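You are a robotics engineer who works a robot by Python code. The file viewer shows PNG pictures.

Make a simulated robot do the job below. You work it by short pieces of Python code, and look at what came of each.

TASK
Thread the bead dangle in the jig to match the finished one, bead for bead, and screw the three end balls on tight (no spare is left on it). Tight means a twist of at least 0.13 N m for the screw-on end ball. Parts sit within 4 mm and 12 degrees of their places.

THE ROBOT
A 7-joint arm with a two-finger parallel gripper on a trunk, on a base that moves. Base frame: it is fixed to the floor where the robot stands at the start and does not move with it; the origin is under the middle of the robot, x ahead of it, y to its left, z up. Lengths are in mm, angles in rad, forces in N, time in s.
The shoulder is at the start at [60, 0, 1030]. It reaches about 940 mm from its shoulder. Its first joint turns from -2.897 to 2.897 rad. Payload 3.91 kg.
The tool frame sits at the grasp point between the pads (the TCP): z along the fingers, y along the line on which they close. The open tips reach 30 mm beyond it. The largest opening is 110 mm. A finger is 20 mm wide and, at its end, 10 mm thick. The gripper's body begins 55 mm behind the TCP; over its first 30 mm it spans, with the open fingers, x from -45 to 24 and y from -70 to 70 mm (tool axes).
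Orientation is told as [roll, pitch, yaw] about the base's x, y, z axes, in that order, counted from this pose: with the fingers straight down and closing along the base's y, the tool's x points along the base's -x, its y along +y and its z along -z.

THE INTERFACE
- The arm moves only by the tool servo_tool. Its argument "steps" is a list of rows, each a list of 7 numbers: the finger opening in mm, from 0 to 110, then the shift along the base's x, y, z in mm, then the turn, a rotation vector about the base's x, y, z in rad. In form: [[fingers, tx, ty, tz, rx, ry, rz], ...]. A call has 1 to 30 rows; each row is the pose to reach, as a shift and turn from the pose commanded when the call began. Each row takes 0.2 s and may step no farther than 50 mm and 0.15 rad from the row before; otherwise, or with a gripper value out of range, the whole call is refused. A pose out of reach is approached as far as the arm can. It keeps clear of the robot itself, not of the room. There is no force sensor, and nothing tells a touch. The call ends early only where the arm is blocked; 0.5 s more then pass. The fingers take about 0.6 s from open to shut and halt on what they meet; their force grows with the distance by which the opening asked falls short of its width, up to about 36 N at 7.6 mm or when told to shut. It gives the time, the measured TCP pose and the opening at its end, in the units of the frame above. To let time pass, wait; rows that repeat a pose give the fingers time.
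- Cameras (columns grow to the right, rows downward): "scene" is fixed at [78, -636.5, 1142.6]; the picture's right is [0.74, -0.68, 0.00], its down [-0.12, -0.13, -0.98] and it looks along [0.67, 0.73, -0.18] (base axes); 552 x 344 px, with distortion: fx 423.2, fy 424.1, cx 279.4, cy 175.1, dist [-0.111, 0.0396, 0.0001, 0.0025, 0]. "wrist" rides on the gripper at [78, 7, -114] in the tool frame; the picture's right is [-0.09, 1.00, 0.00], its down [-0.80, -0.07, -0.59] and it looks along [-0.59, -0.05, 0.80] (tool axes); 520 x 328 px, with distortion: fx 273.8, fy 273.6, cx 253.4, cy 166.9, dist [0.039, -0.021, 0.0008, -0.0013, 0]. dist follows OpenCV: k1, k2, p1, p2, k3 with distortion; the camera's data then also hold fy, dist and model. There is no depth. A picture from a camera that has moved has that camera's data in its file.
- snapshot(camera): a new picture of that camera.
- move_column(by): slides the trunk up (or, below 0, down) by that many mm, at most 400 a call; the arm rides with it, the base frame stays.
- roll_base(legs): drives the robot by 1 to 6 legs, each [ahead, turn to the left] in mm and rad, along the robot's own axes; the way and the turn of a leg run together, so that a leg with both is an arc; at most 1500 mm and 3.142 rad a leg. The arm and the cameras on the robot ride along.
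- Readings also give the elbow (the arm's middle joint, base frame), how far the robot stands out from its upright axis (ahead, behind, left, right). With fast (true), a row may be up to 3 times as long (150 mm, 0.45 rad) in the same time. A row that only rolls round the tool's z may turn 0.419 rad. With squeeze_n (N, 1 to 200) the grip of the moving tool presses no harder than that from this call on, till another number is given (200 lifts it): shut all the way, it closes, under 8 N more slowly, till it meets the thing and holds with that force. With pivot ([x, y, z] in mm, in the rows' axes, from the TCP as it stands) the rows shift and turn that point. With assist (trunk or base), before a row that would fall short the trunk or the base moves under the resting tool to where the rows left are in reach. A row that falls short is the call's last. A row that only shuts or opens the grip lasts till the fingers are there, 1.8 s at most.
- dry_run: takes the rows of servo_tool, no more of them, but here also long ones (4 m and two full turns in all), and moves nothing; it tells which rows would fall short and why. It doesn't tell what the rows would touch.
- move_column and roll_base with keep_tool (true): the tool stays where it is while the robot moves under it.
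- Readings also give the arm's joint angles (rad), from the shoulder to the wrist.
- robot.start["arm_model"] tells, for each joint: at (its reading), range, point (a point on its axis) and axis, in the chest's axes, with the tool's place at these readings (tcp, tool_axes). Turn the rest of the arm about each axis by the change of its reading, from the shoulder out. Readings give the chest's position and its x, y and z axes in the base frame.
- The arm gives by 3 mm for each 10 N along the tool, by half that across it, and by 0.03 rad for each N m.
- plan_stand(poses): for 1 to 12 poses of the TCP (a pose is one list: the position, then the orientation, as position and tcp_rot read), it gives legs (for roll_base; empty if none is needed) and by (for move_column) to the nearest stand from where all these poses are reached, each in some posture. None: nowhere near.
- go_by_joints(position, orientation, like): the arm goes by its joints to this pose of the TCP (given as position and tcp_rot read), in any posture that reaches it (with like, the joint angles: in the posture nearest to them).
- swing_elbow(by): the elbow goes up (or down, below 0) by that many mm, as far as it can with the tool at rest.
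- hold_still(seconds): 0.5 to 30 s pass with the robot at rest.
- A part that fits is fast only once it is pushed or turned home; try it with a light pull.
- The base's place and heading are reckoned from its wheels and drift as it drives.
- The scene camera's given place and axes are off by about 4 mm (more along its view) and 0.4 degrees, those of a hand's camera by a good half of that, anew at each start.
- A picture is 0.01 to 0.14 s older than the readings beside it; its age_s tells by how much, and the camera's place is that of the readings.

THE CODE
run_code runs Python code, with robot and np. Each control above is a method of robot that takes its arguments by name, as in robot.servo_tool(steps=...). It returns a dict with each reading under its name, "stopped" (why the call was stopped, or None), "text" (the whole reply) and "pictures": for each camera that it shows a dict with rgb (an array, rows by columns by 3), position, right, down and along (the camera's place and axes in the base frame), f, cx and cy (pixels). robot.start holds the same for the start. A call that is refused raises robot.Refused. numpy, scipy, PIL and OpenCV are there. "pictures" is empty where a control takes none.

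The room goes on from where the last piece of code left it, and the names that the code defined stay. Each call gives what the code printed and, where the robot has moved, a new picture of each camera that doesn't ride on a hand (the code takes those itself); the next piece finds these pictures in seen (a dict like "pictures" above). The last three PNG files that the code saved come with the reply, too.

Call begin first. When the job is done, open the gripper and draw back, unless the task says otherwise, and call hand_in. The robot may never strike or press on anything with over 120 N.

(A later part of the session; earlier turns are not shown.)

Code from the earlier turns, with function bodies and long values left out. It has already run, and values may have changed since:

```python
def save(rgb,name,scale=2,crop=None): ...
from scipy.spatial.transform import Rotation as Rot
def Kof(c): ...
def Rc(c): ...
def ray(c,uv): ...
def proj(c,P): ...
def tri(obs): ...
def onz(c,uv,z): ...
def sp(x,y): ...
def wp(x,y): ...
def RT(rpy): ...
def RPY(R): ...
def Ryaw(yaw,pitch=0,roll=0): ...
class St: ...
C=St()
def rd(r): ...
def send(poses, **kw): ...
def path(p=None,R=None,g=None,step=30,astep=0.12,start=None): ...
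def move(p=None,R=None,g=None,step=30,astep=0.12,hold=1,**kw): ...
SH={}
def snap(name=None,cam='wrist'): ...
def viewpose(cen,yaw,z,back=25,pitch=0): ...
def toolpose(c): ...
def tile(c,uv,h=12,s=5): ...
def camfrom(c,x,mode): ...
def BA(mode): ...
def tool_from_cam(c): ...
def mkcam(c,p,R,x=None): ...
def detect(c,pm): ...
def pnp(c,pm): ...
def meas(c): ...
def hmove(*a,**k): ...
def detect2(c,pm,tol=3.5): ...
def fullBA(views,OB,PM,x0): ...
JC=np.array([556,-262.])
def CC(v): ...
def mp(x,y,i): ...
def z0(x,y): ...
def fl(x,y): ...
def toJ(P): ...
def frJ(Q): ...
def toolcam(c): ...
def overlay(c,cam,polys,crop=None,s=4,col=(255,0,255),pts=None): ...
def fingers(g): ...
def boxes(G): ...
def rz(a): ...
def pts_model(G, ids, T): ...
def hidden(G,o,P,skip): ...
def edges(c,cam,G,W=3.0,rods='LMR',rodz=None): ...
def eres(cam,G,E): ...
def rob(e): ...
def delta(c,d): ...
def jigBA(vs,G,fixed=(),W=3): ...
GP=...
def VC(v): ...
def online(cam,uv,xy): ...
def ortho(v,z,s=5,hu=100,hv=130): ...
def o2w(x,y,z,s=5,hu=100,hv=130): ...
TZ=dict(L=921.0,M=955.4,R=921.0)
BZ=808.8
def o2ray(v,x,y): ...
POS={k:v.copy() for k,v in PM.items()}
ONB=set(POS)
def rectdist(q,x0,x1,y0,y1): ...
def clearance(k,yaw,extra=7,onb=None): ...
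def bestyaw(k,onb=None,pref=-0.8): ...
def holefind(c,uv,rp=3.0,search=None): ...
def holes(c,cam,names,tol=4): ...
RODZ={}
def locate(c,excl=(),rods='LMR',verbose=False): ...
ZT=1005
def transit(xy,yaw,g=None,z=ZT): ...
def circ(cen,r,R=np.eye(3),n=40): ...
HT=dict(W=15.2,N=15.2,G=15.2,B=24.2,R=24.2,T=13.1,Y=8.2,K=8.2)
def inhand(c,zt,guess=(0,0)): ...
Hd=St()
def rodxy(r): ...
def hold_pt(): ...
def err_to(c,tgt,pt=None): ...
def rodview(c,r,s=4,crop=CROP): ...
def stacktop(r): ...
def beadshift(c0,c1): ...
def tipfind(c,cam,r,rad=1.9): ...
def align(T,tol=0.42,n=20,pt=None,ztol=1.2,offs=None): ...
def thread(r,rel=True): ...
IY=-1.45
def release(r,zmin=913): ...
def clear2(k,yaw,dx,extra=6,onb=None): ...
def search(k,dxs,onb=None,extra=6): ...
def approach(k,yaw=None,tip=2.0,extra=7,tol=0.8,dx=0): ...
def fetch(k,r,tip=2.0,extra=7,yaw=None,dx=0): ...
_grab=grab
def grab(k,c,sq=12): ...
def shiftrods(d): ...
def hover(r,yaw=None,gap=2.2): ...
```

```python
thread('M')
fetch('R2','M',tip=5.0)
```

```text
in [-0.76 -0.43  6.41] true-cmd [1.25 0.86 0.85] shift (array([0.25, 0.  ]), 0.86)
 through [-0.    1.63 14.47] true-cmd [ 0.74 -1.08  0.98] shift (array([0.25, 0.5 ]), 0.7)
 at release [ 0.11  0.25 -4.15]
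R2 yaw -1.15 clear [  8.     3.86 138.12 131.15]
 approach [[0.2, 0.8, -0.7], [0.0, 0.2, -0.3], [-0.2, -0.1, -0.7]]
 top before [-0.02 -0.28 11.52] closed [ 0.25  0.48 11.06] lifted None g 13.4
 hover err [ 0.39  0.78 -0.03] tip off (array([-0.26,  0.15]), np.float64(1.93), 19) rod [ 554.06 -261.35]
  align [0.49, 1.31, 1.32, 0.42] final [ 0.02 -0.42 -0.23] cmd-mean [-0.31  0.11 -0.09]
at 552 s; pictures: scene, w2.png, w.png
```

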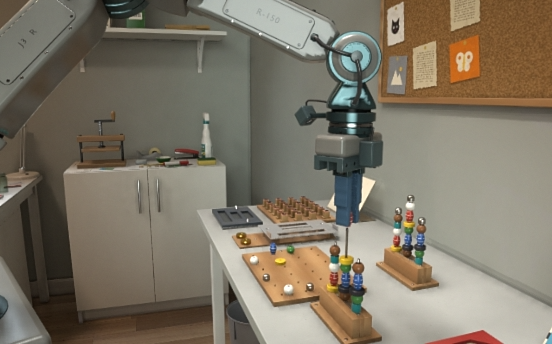

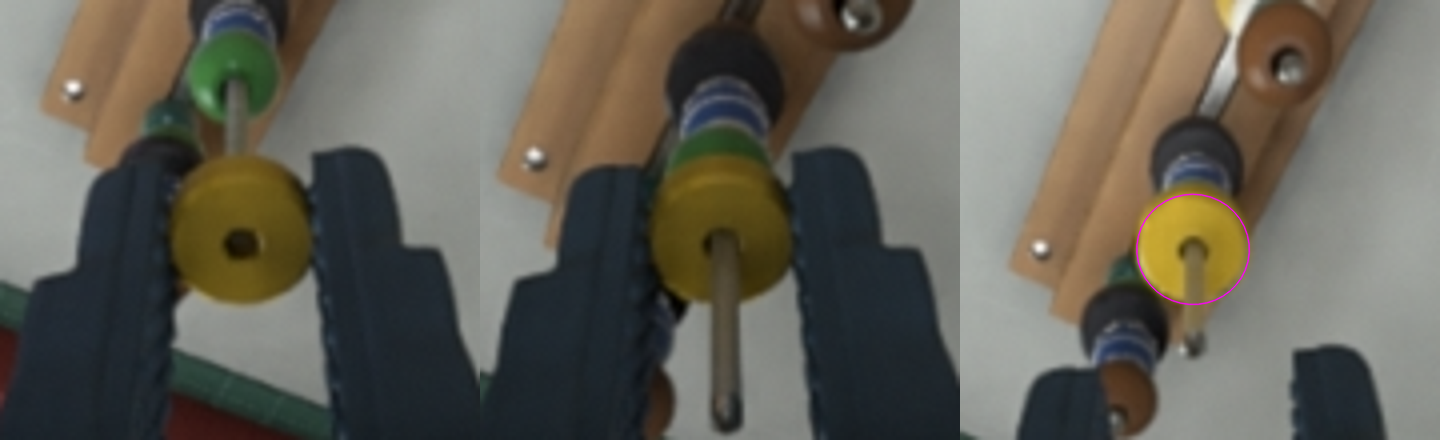

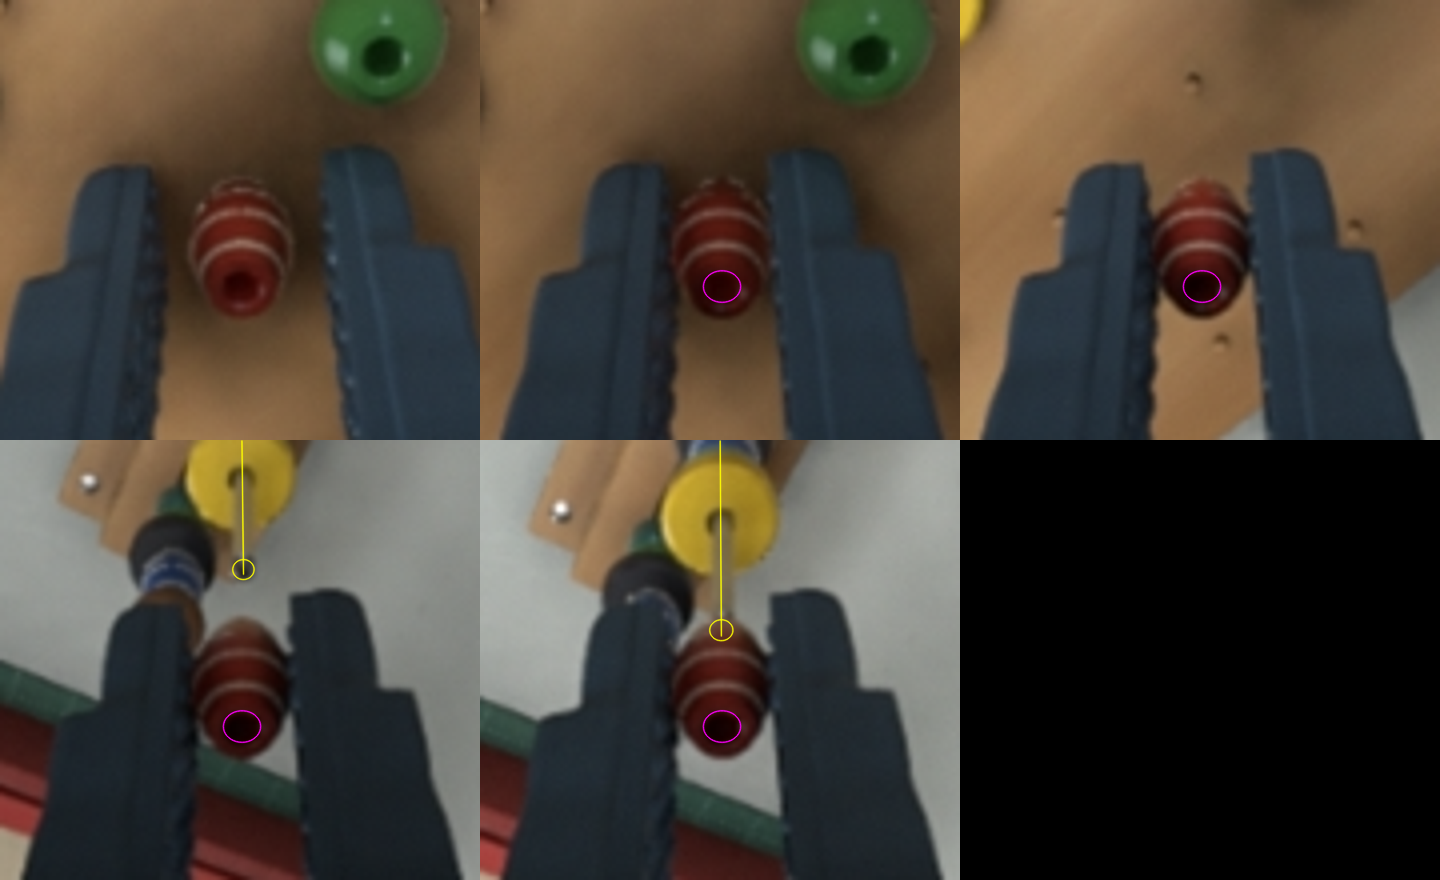

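```python
thread('M')
search('W3',[-2,-1,0,1,2],extra=7)
print(bestyaw('W3'))
```

```text
in [0.36 0.21 4.77] true-cmd [ 0.42 -0.66  2.02] shift (array([0., 0.]), 1.0)
 through [-0.99  0.62 29.25] true-cmd [ 1.47 -0.96  1.73] shift (array([-0.25,  0.  ]), 0.52)
 at release [-0.05  0.32 -4.11]
W3 3.5 -3.3 0 [ 24.67   4.8  160.76 169.17]
W3 3.5 -3.25 0 [ 23.58   5.27 161.32 171.63]
W3 3.5 -3.2 0 [ 22.55   5.75 161.29 174.5 ]
W3 3.5 -3.15 0 [ 21.57   5.87 160.7  177.75]
W3 3.5 -3.1 0 [ 20.67   5.39 159.53 179.54]
W3 3.5 -3.05 0 [ 19.84   4.92 157.78 176.96]
(np.float64(-0.400000000000007), array([ 29.83,   2.57, 136.97]))
at 560 s; pictures: scene, w2.png
```

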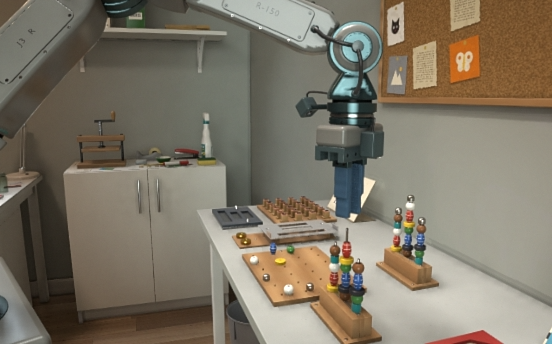

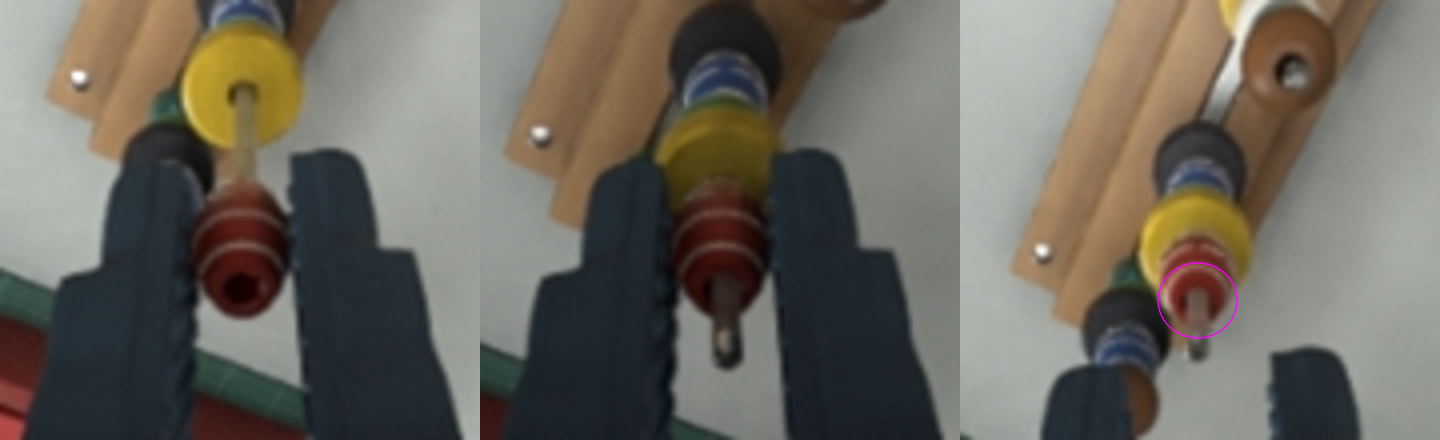

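```python
fetch('W3','M',tip=2.5,yaw=-0.1)
```

```text
W3 yaw -0.1 clear [ 23.4    5.35 161.35 183.43]
 approach [[1.1, 1.1, -1.4], [0.9, 0.6, -0.8], [-0.1, -0.4, -0.1]]
 top before [ 0.07 -0.41 17.38] closed [ 0.22 -0.72 17.24] lifted (array([ 0.07,  0.03, 17.24]), np.float64(0.8332099105947732)) g 15.8
 hover err [ 0.18  1.54 -1.53] tip off (array([ 0.32, -0.64]), np.float64(1.66), 19) rod [ 554.26 -261.76]
  align [1.58, 0.61, 1.05, 0.89, 0.85, 0.86, 0.84, 0.94, 0.99, 0.48] final [-0.48 -0.05 -0.1 ] cmd-mean [-0.13 -0.36  0.33]
at 583 s; pictures: scene, w.png
```

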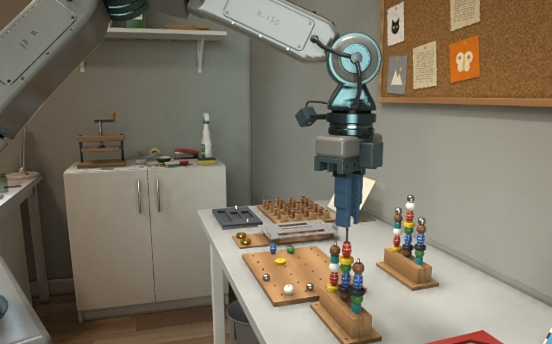

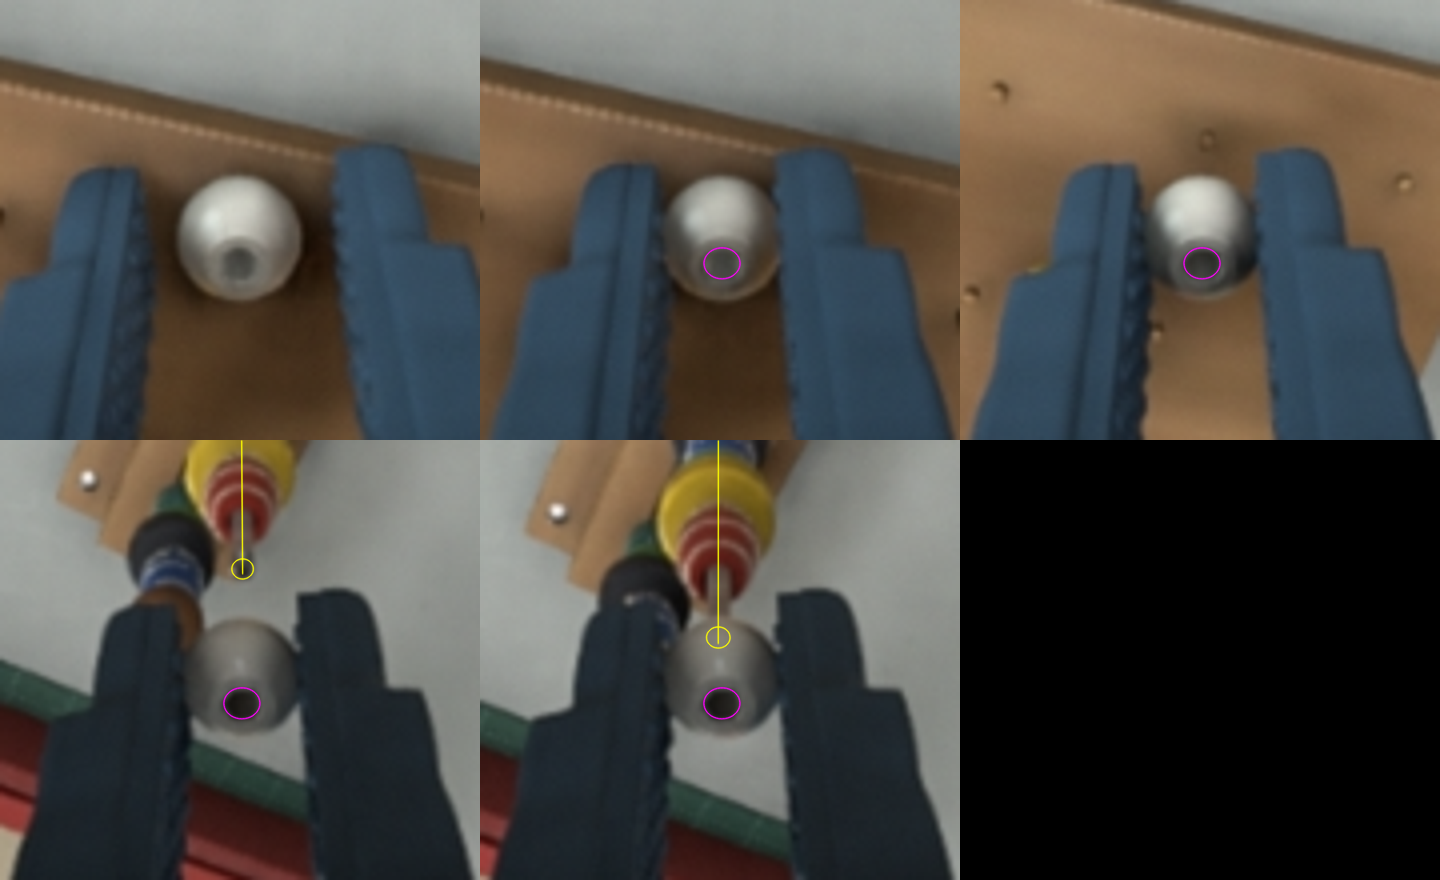

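```python
thread('M')
yaw=-0.42; fw=np.array([np.cos(yaw),np.sin(yaw),0])
def sideview(name,cen=JC,z=955,back=58,pitch=-0.7,yaw=-0.42):
    fw=np.array([np.cos(yaw),np.sin(yaw),0])
    if C.p[2]<1020: move([C.p[0],C.p[1],1020],hold=0)
    move(np.r_[cen,1020]-fw*back,Ryaw(yaw),g=110,hold=0)
    move(np.r_[cen,1020]-fw*back,Ryaw(yaw,pitch),hold=0)
    hmove(np.r_[cen,z]-fw*back); c=snap(name); locate(c,rods='',verbose=True)
    move(np.r_[cen,1020]-fw*back,hold=0); hmove(R=Ryaw(yaw))
    return c
c=sideview('v0')
save(c['rgb'][::-1,::-1],'w.png',7,(180,130,360,320))
```

```text
in [-1.17  0.77  4.24] true-cmd [ 2.15 -1.6   1.81] shift (array([0., 0.]), 1.0)
 through [-0.06 -0.63 19.1 ] true-cmd [ 1.01 -0.6   0.7 ] shift (array([0.25, 0.25]), 0.88)
 at release [-0.07 -0.63 -2.69]
  locate: edges 90 holes 0 d [ 0.48  0.3  -0.07 -0.03  0.07  0.24] sd [0.25 0.17 0.2 ] true-cmd [ 0.89 -0.11  1.18]
at 597 s; pictures: scene, w2.png, w.png
```

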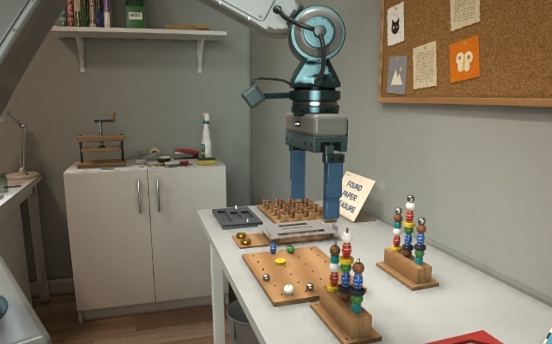

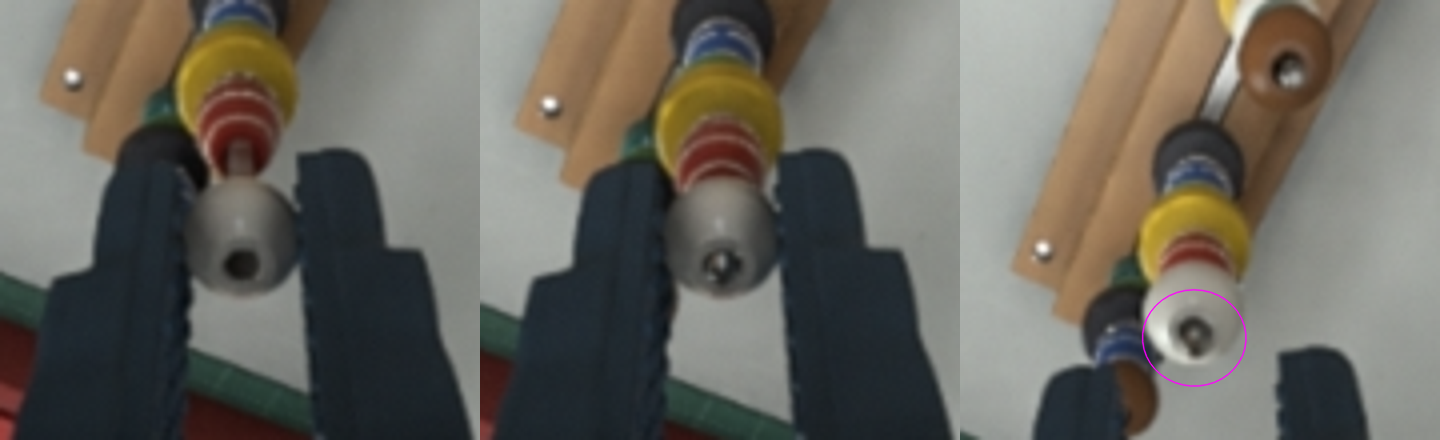

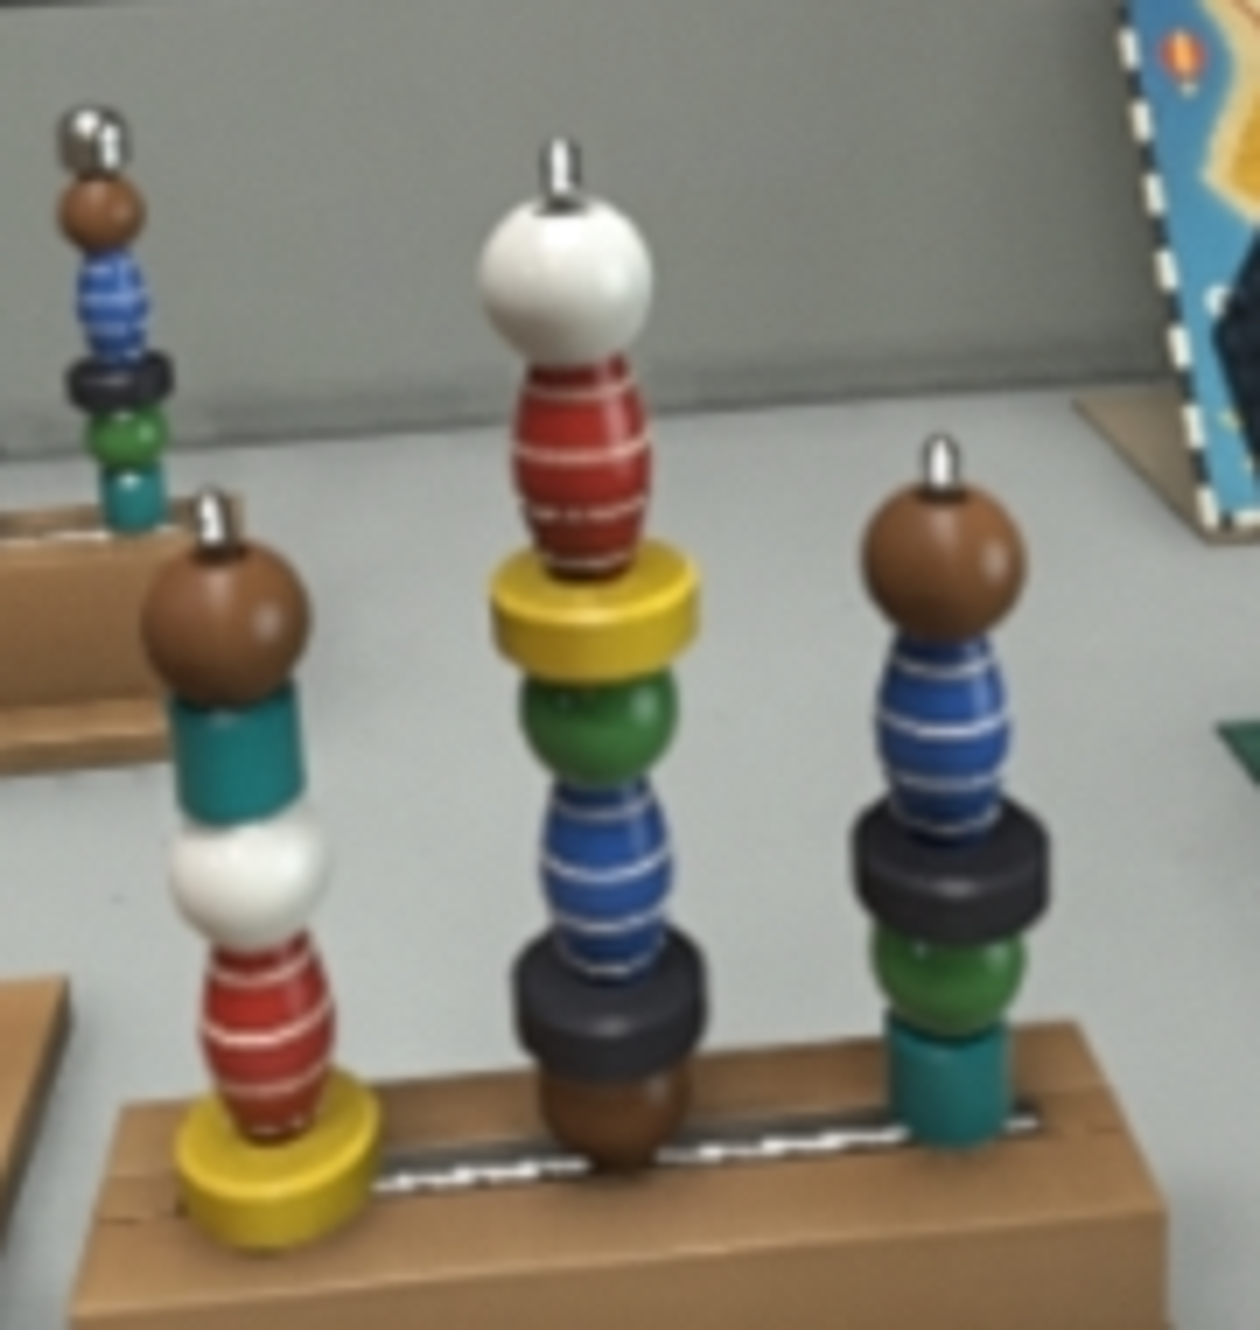

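```python
cv0=SH['v0']
for k,u,u2 in [('L',(210,487),(217,552)),('M',(560,137),(563,203)),('R',(940,433),(941,493))]:
    for uu in (u,u2):
        uv=(519-(180+(uu[0]+.5)/7-.5),327-(130+(uu[1]+.5)/7-.5)); print(k,online(cv0['vc'],uv,rodxy(k)))
MC=np.array([787.3,-229.3])
c=sideview('v1',MC,z=962,back=58,pitch=-0.75)
save(c['rgb'][::-1,::-1],'w.png',7,(180,130,360,320))
```

```text
L [ 569.91 -226.69  921.33]
L [ 569.91 -226.72  914.14]
M [ 554.38 -261.52  955.69]
M [ 554.42 -261.45  948.89]
R [ 538.71 -296.32  921.44]
R [ 538.7  -296.33  914.71]
  locate: edges 0 holes 0 d [0. 0. 0. 0. 0. 0.] sd [0.4 0.4 0.4] true-cmd [-0.49 -1.98  2.26]
at 605 s; pictures: scene, w.png
```

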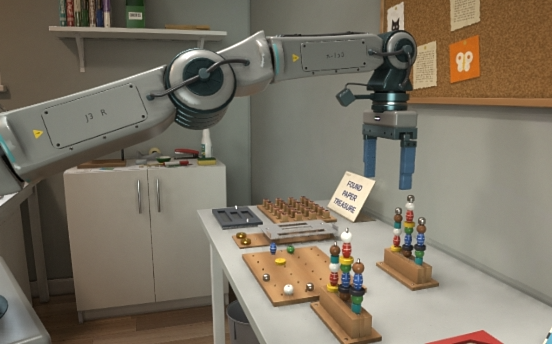

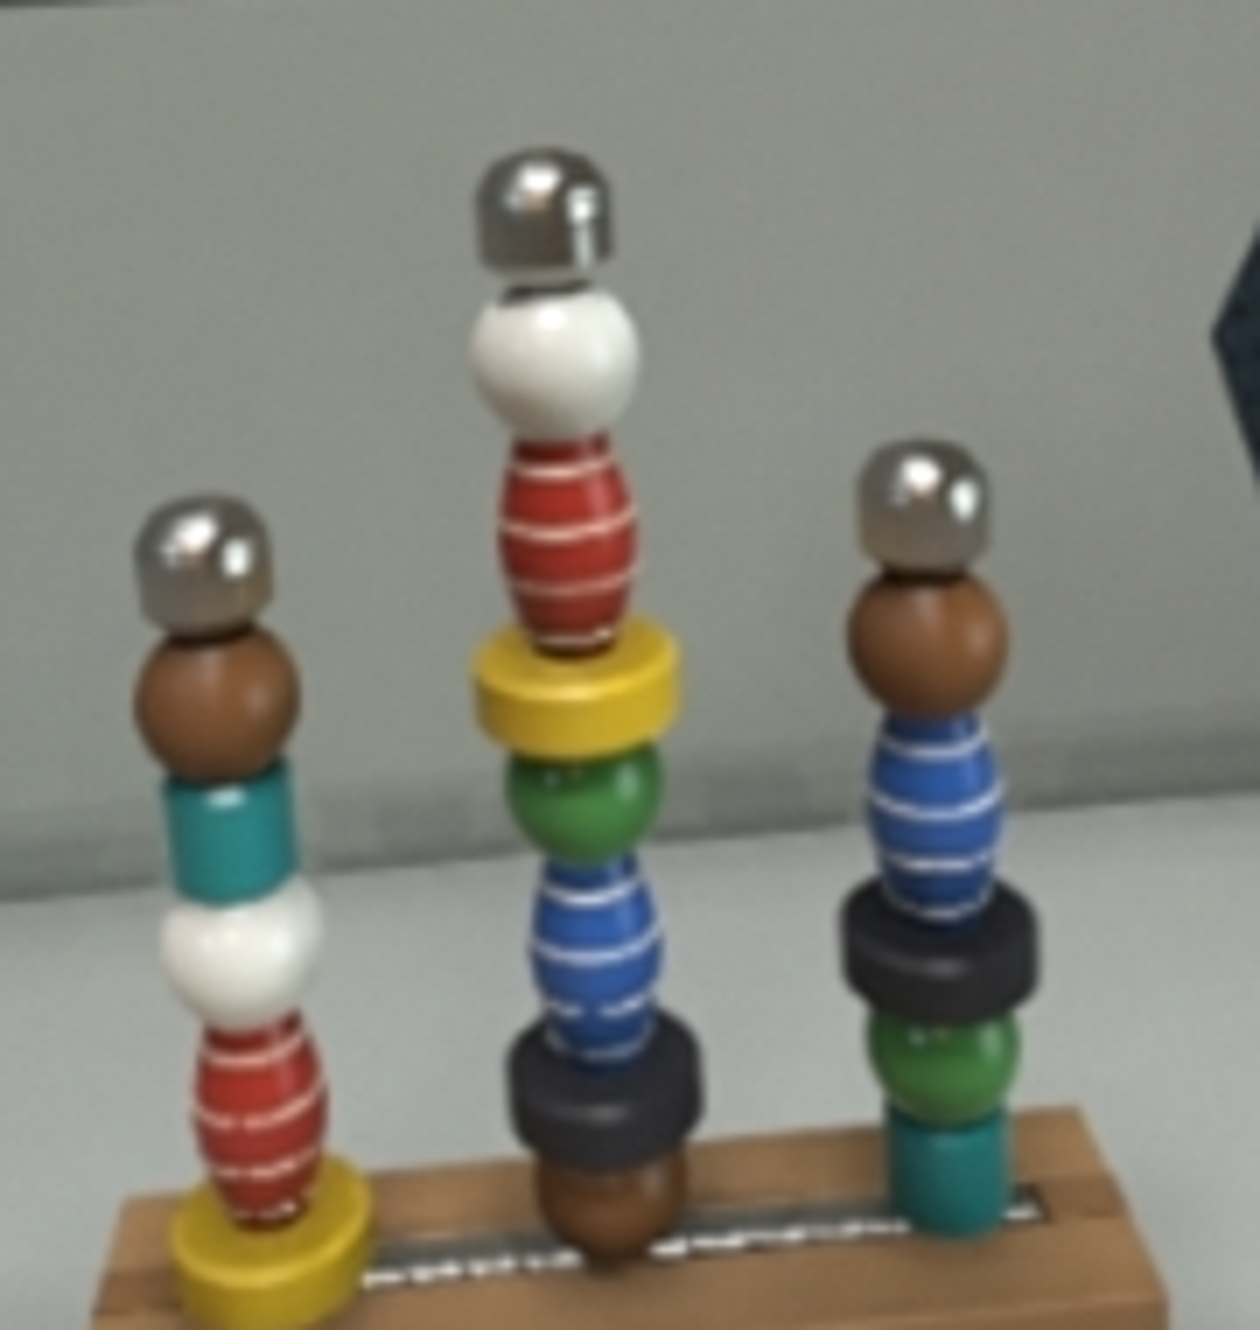

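```python
cam=toolcam(SH['f18'])
for u in [(712,162),(838,185),(866,322),(932,331),(965,490),(1050,750),(330,300),(250,383),(218,545),(143,778)]:
    o,d=ray(cam,(170+(u[0]+.5)/7-.5,90+(u[1]+.5)/7-.5)); print(u,o+d*(10-o[0])/d[0])
move([700,-150,1020],g=60)
ims=[]
VB={}
for k,cen,z,yaws in [('E1',POS['E1'][:2],885,(-0.42,1.15,-2.0)),('E2',POS['E2'][:2],935,(-0.42,-2.0)),('E3',POS['E3'][:2],935,(-2.0,-0.6))]:
    for j,yaw in enumerate(yaws):
        p,R=viewpose(np.array(cen),yaw,z,-10)
        transit(p[:2],yaw,60); hmove(p); c=snap(f'{k}_{j}'); locate(c,rods='',verbose=True); VB.setdefault(k,[]).append(c)
        uv=proj(c['vc'],POS[k])[0].round().astype(int)
        ims.append(overlay(c,c['vc'],[circ([*POS[k][:2],815.5],7),circ([*POS[k][:2],BZ],7)],(uv[0]-22,uv[1]-22,uv[0]+22,uv[1]+22),8))
ims.append(0*ims[0])
save(np.vstack([np.hstack(ims[:4]),np.hstack(ims[4:])]),'w.png',1)
```

```text
(712, 162) [10.   10.18 29.76]
(838, 185) [10.   19.76 23.88]
(866, 322) [10.   19.49  2.64]
(932, 331) [10.   23.78  0.76]
(965, 490) [ 10.    23.08 -18.14]
(1050, 750) [ 10.    23.74 -41.29]
(330, 300) [ 10.   -19.17  11.69]
(250, 383) [ 10.   -23.6    0.66]
(218, 545) [ 10.   -22.88 -18.36]
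(143, 778) [ 10.   -23.65 -38.99]
  locate: edges 125 holes 3 d [-0.72 -0.01 -0.51  0.08  0.25 -0.35] sd [0.09 0.11 0.12] true-cmd [ 0.85 -1.94  1.04]
  locate: edges 55 holes 0 d [-0.01  0.   -0.66  0.15  0.29  0.05] sd [0.19 0.37 0.18] true-cmd [0.08 0.94 1.19]
  locate: edges 87 holes 0 d [-0.25  0.28 -0.08  0.11  0.21 -0.05] sd [0.14 0.19 0.22] true-cmd [ 0.39  3.05 -2.3 ]
  locate: edges 115 holes 0 d [ 0.69 -0.39 -0.01 -0.24 -0.21  0.3 ] sd [0.14 0.2  0.25] true-cmd [-44.22  79.42  -0.78]
  locate: edges 65 holes 3 d [-0.5  -0.09 -0.19 -0.17  0.39 -0.22] sd [0.13 0.22 0.24] true-cmd [-43.93  80.12   1.49]
  locate: edges 94 holes 3 d [ 0.4   0.71 -0.53  0.21 -0.04 -0.23] sd [0.13 0.14 0.15] true-cmd [-45.05  82.2    1.74]
  locate: edges 111 holes 2 d [-0.19 -0.48 -0.01 -0.52  0.12 -0.5 ] sd [0.16 0.17 0.22] true-cmd [-43.12  80.52  -1.52]
at 639 s; pictures: scene, w.png
```

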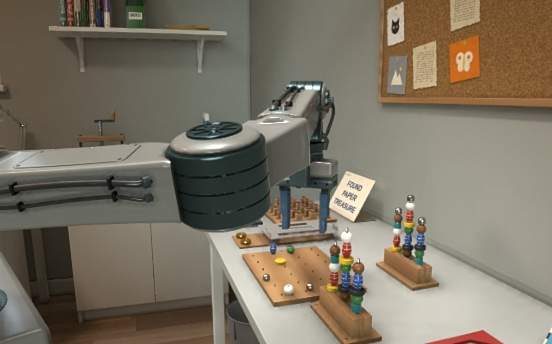

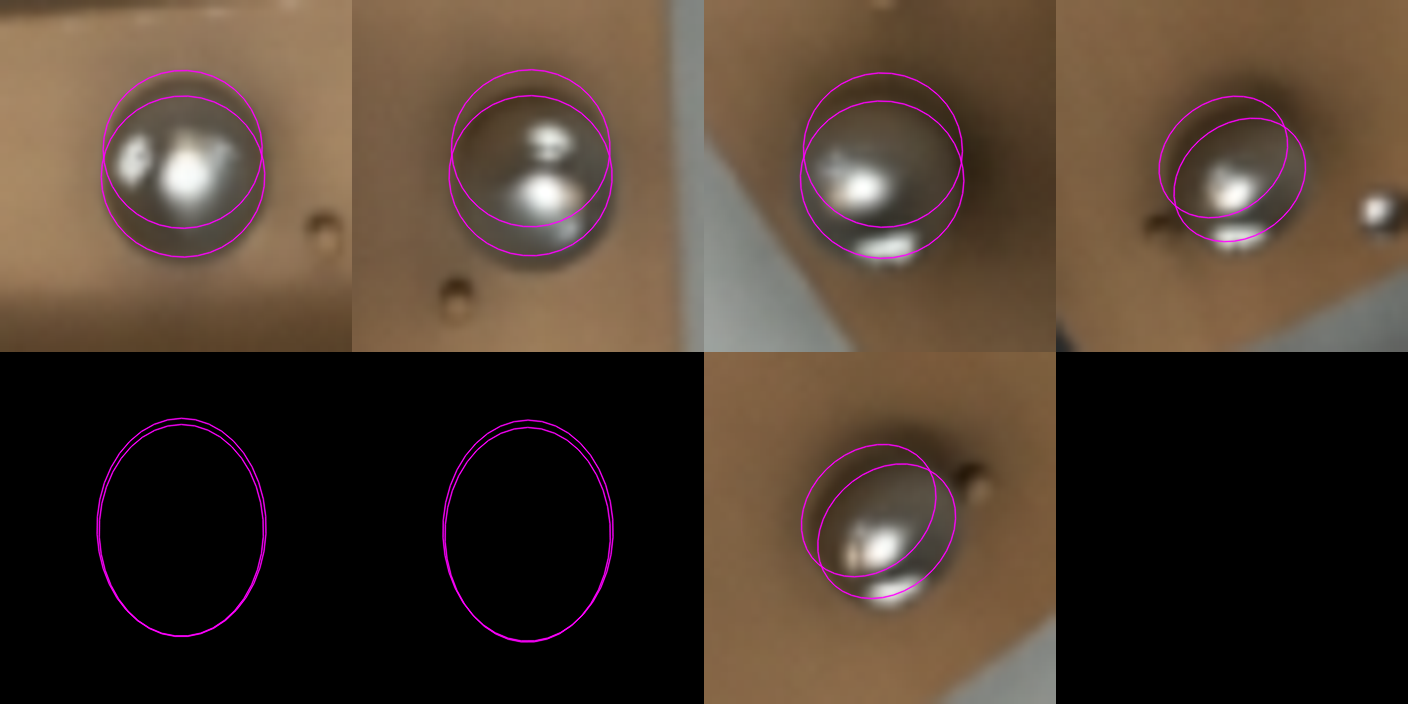

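```python
print(C.last['text']); print(C.p, RPY(C.R))
for k in ['v0','v1','E1_0','E1_1','E1_2','E2_0','E2_1','E3_0','E3_1']:
    c=SH[k]; print(k,c['tp'],c['trot'],c['cp'],RPY(c['cR']))
print([k for k in C.last if k not in('pictures','text')])
sc=snap(cam='scene'); save(sc['rgb'],'w2.png',5,(230,185,450,344))
save(SH['E3_1']['rgb'],'w.png',2.5)
```

```text
time: 639.0
position: [615.2, -112.2, 933.7]
tcp_rot: [-0.003, -0.002, -2.652]
gripper_width: 59.6
joint angles: [0.929, 1.525, 1.778, 1.543, -1.527, 1.78, -3.007]
elbow: [316.8, -279.9, 1063.7]
joints allow a turn about the tool's z of: [6.283, 0.0]
trunk travel left (down, up): [-486.0, 124.0]
robot x, y, heading: [-2.0, 0.2, 0.0]
stands out: [714.0, 250.0, 258.0, 356.0]
chest position: [-0.7, -0.7, 1041.6]
chest axes: [[1.0, 0.0, 0.0], [0.0, 1.0, 0.0001], [0.0, -0.0001, 1.0]]
[ 658.73 -193.17  935.  ] [ 0.   0.  -0.6]
v0 [ 503.8 -238.7  955.9] [-0.01 -0.7  -0.42] [ 503.04 -238.35  955.  ] [ 0.   -0.7  -0.42]
v1 [ 734.2 -207.8  964. ] [ 0.   -0.75 -0.42] [ 734.34 -205.65  962.  ] [ 0.   -0.75 -0.42]
E1_0 [565.8 -82.3 886.4] [-0.    0.   -0.42] [563.58 -80.45 885.  ] [-0.    0.   -0.42]
E1_1 [558.1 -66.  886.1] [-0.    0.    1.15] [558.54 -67.25 885.  ] [0.   0.   1.15]
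E1_2 [550.8 -82.7 882.7] [-0.   -0.   -2.46] [550.29 -85.47 885.  ] [ 0.  0. -2.]
E2_0 [549.5 -83.3 934.5] [-0.   -0.   -2.46] [ 594.81 -162.86  935.  ] [-0.    0.   -0.42]
E2_1 [537.5 -87.6 936.5] [-0.01  0.    2.26] [ 581.52 -167.88  935.  ] [ 0.  0. -2.]
E3_0 [ 600.4 -116.   937.3] [-0.01  0.    2.26] [ 646.31 -196.62  935.  ] [ 0.  0. -2.]
E3_1 [ 615.2 -112.2  933.7] [-0.   -0.   -2.65] [ 658.73 -193.17  935.  ] [ 0.   0.  -0.6]
['stopped', 'time', 'position', 'tcp_rot', 'gripper_width', 'joint angles', 'elbow', "joints allow a turn about the tool's z of", 'trunk travel left (down, up)', 'robot x, y, heading', 'stands out', 'chest position', 'chest axes']
at 639 s; pictures: w2.png, w.png
```

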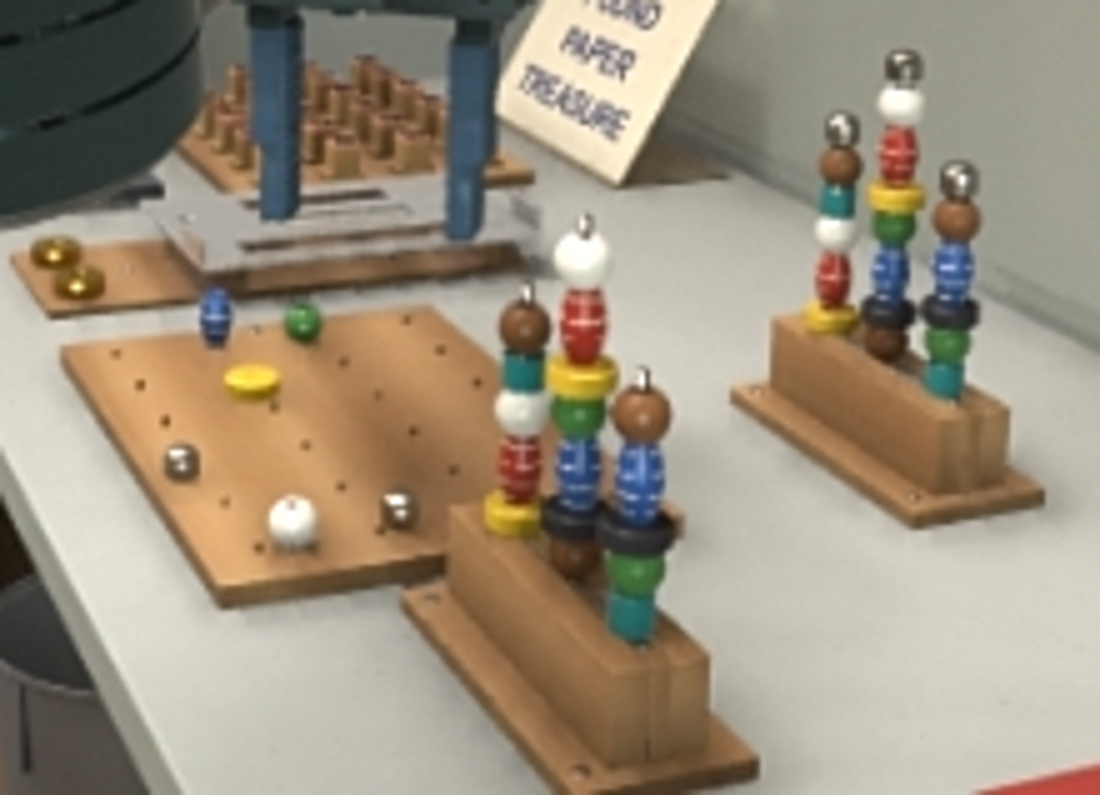

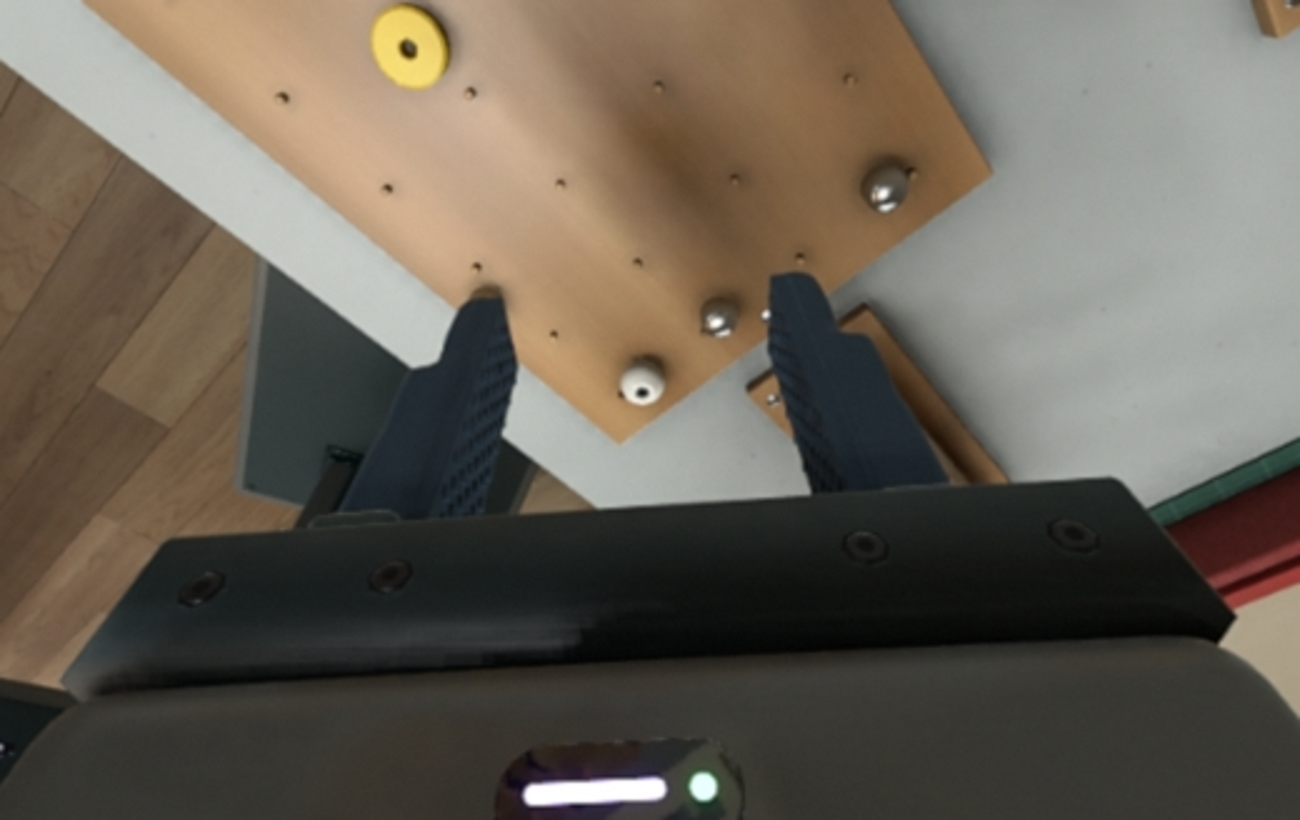

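```python
def resync():
    r=C.last; c=snap(); p,R=meas(c); C.p=p; C.R=R
def send(poses,**kw):
    r=None
    for i in range(0,len(poses),30):
        ch=poses[i:i+30]
        rows=[[float(g)]+[float(v) for v in (p-C.p)]+[float(v) for v in Rot.from_matrix(R@C.R.T).as_rotvec()] for g,p,R in ch]
        r=robot.servo_tool(steps=rows,**kw); C.last=r
        C.g,C.p,C.R=ch[-1][0],np.array(ch[-1][1],float),ch[-1][2]
        dp=np.linalg.norm(np.array(r['position'])-C.p); da=np.linalg.norm(Rot.from_matrix(RT(r['tcp_rot'])@C.R.T).as_rotvec())
        if r['stopped'] or dp>7 or da>0.04 or 'short' in r['text']:
            print('STOPPED/SHORT',dp,da,r['text']); resync(); raise RuntimeError('stopped')
    return r
def curyaw(): return RPY(C.R)[2]
def transit(xy,yaw,g=None,z=ZT):
    assert -3.1<yaw<3.1
    ps=[]; st=(C.g,C.p,C.R)
    if C.p[2]<z-1:
        ps+=path([C.p[0],C.p[1],z],step=30,start=st); st=ps[-1]
    y0=curyaw()
    if abs(yaw-y0)>2.8:
        ps+=path(st[1],Ryaw((yaw+y0)/2),g,start=st); st=ps[-1]; send(ps); ps=[]
    ps+=path([xy[0],xy[1],z],Ryaw(yaw),g,step=30,start=st)
    return send(ps+[ps[-1]])
resync(); print(C.p,RPY(C.R))
r=hmove(C.p+[0,0,90],step=15); print(r['text'])
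for y in (2.9,1.9,0.8,-0.42):
    r=hmove([615,-90,1025],Ryaw(y)); print(rd(r),r['joint angles'],r['elbow'])
```

```text
[ 615.79 -112.17  933.49] [-0.   -0.   -2.65]
time: 640.9
position: [612.4, -112.5, 1024.6]
tcp_rot: [-0.003, 0.0, -2.652]
gripper_width: 59.6
joint angles: [0.86, 1.494, 2.0, 1.45, -1.538, 2.005, -3.016]
elbow: [332.1, -264.0, 1081.6]
joints allow a turn about the tool's z of: [5.934, 0.0]
trunk travel left (down, up): [-486.0, 124.0]
robot x, y, heading: [-2.0, 0.2, 0.0]
stands out: [711.0, 250.0, 258.0, 342.0]
chest position: [0.5, 0.4, 1037.3]
chest axes: [[1.0, 0.0, 0.0], [0.0, 1.0, 0.0], [0.0, 0.0, 1.0]]
t=642.9 p=[ 614.7  -89.6 1027.8] rot=[-0.002, 0.001, 2.897] g=59.6 stop=None [0.908, 1.203, 1.653, 1.471, -1.211, 1.679, -2.299] [307.4, -255.7, 1181.7]
t=645.3 p=[ 614.5  -90.1 1027.8] rot=[-0.001, 0.001, 1.896] g=59.6 stop=None [0.909, 1.098, 1.531, 1.47, -1.1, 1.581, -1.342] [301.4, -244.0, 1213.0]
t=647.7 p=[ 613.   -89.8 1026.4] rot=[-0.005, 0.003, 0.795] g=59.6 stop=None [0.895, 0.986, 1.389, 1.475, -0.974, 1.475, -0.3] [287.7, -223.1, 1241.8]
t=650.4 p=[ 613.1  -90.6 1027.3] rot=[-0.002, 0.0, -0.426] g=59.6 stop=None [0.841, 0.84, 1.173, 1.47, -0.782, 1.351, 0.81] [283.2, -196.1, 1282.8]
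at 650 s; pictures: scene
```

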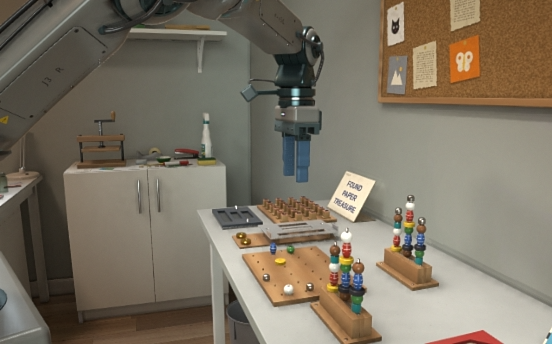

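```python
r=robot.swing_elbow(by=90); print(r['text']); C.last=r
r=hmove(); c=snap(); print(meas(c)[0]-C.p, rd(r))
ims=[]
VB={'E1':VB['E1']}
for k,cen,z,yaws in [('E2',POS['E2'][:2],955,(-0.42,-2.0)),('E3',POS['E3'][:2],955,(-2.0,-0.6))]:
    for j,yaw in enumerate(yaws):
        p,R=viewpose(np.array(cen),yaw,z,0)
        transit(p[:2],yaw,50); hmove(p); c=snap(f'{k}_{j}'); locate(c,rods='',verbose=True); VB.setdefault(k,[]).append(c)
        uv=proj(c['vc'],POS[k])[0].round().astype(int)
        ims.append(overlay(c,c['vc'],[circ([*POS[k][:2],815.5],7),circ([*POS[k][:2],BZ],7)],(uv[0]-16,uv[1]-16,uv[0]+16,uv[1]+16),11))
save(np.hstack(ims),'w.png',1); print(C.last['text'])
```

```text
time: 651.8
position: [612.4, -89.0, 1028.1]
tcp_rot: [-0.001, 0.0, -0.422]
gripper_width: 59.6
joint angles: [0.522, 0.592, 0.545, 1.473, -0.321, 1.166, 0.497]
elbow: [277.5, -98.8, 1337.8]
out of reach, approached as far as the arm can: row 1
trunk travel left (down, up): [-486.0, 124.0]
robot x, y, heading: [-2.0, 0.2, 0.0]
stands out: [660.0, 250.0, 258.0, 258.0]
chest position: [0.2, 0.2, 1041.4]
chest axes: [[1.0, 0.0, -0.0001], [0.0, 1.0, -0.0005], [0.0001, 0.0005, 1.0]]
[-1.83  0.25  3.18] t=652.4 p=[ 613.1  -88.8 1027.4] rot=[-0.001, -0.001, -0.423] g=59.6 stop=None
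  locate: edges 162 holes 4 d [ 1.42  0.36  0.13 -0.14 -0.64 -0.25] sd [0.12 0.13 0.13] true-cmd [-2.15 -0.54  0.75]
  locate: edges 135 holes 1 d [ 1.07 -0.28 -0.19 -0.17 -0.52  0.08] sd [0.15 0.16 0.26] true-cmd [-1.18 -0.48  2.86]
  locate: edges 125 holes 1 d [ 0.31 -0.69 -0.14 -0.33 -0.22  0.34] sd [0.18 0.16 0.28] true-cmd [-1.67  2.98  2.98]
  locate: edges 143 holes 0 d [-0.18 -0.1  -0.11 -0.27  0.22 -0.08] sd [0.14 0.16 0.23] true-cmd [0.16 2.52 2.9 ]
time: 665.8
position: [650.4, -184.8, 958.3]
tcp_rot: [0.003, -0.001, -0.602]
gripper_width: 50.6
joint angles: [0.546, 0.796, 0.421, 1.285, -0.328, 1.126, 0.504]
elbow: [318.3, -142.0, 1281.3]
joints allow a turn about the tool's z of: [3.142, -3.84]
trunk travel left (down, up): [-486.0, 124.0]
robot x, y, heading: [-2.0, 0.2, 0.0]
stands out: [701.0, 250.0, 258.0, 258.0]
chest position: [0.4, -0.4, 1039.5]
chest axes: [[1.0, 0.0, 0.0002], [0.0, 1.0, -0.0001], [-0.0002, 0.0001, 1.0]]
at 666 s; pictures: scene, w.png
```

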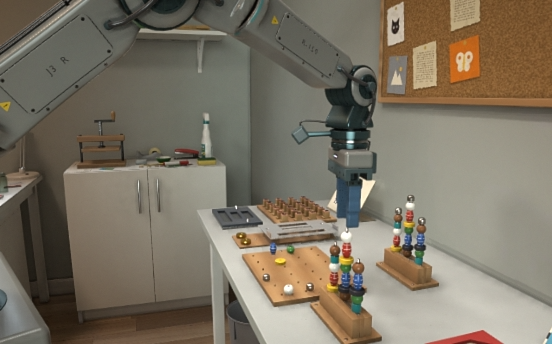

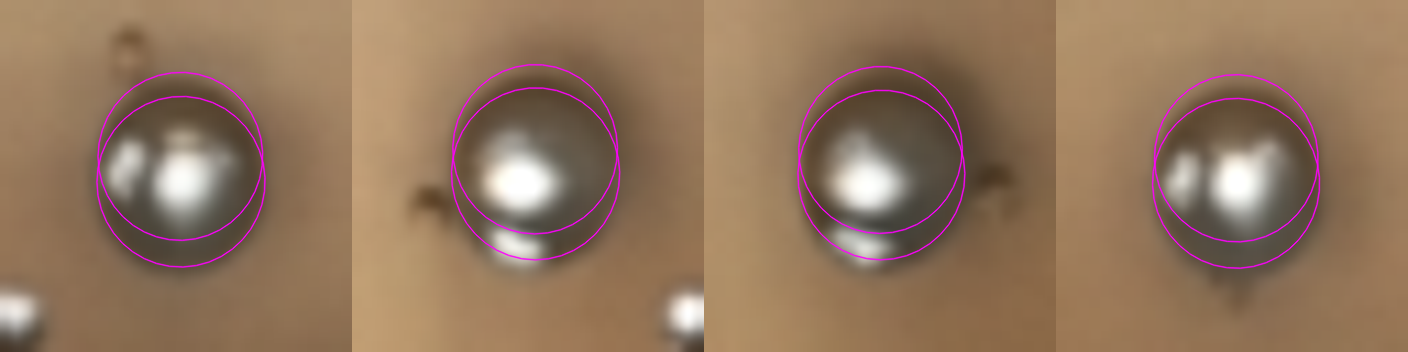

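```python
cs=VB['E2']+VB['E3']
dp=np.mean([c['p']-c['cp'] for c in cs],0); dr=[Rot.from_matrix(c['R']@c['cR'].T).as_rotvec() for c in cs]; print(dp,np.array(dr)*1000)
C.p=C.p+dp-[0.6,-0.3,0.8]
POS['E1'][:2]+=0.3*np.array([-0.91,0.41])+0.15*np.array([0.41,0.91])
HT['E']=13.4
for k in ('E1','E2','E3'): POS[k][2]=BZ+HT['E']
for r in 'LMR': TZ[r]+=0.2
RODZ['M']=960
def grabball(k,c,sq=12):
    q=(POS[k]-c['p'])@c['R']
    r=send([(0,C.p,C.R)]*2,squeeze_n=sq)
    c1=snap(); ONB.discard(k); locate(c1); q1=(POS[k]-c1['p'])@c1['R']
    move(C.p+[0,0,8],step=3,hold=0); r=move(C.p+[0,0,40],step=15); c2=snap(); print(' top before',q,'closed',q1,'g',r['gripper_width'])
    Hd.k=k; Hd.top=np.array([q1[0],0,q1[2]]); Hd.g=r['gripper_width']; Hd.h=HT['E']
    Hd.ims=[overlay(c,toolcam(c),[],(225,105,285,165),8),ballview(c1),ballview(c2)]
def sphere_outline(cam,P,rad):
    d=P-cam['position']; d/=np.linalg.norm(d); a=np.cross(d,[0.3,1,0.1]); a/=np.linalg.norm(a); b=np.cross(d,a)
    t=np.linspace(0,2*np.pi,50)[:,None]; return P+rad*(np.cos(t)*a+np.sin(t)*b)
def ballview(c,s=8,crop=(225,105,285,165)):
    cam=toolcam(c); return overlay(c,cam,[sphere_outline(cam,Hd.top+[0,0,7],7),circ(hold_pt(),7)],crop,s)
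print(bestyaw('E1'))
c=approach('E1',yaw=0.5,tip=1.8,tol=0.5); grabball('E1',c)
save(np.hstack(Hd.ims),'w.png',1)
```

```text
[-1.21  1.12  2.37] [[ 0.19 -1.56 -3.77]
 [-1.84  0.37 -4.15]
 [-0.95  0.75 -2.9 ]
 [ 1.03 -2.16 -2.59]]
(np.float64(0.2999999999999905), array([34.65,  2.5 , 65.82]))
E1 yaw 0.5 clear [35.09  4.4  78.15 87.94]
 approach [[0.3, -0.1, 2.6], [-0.2, 1.5, 0.1], [0.5, 0.9, 0.3], [-0.2, -0.1, -1.2], [0.7, -0.4, -0.6], [-0.2, 0.3, -0.1]]
 top before [ 0.06  0.43 18.47] closed [-0.13  0.67 18.97] g 13.5
at 679 s; pictures: scene, w.png
```

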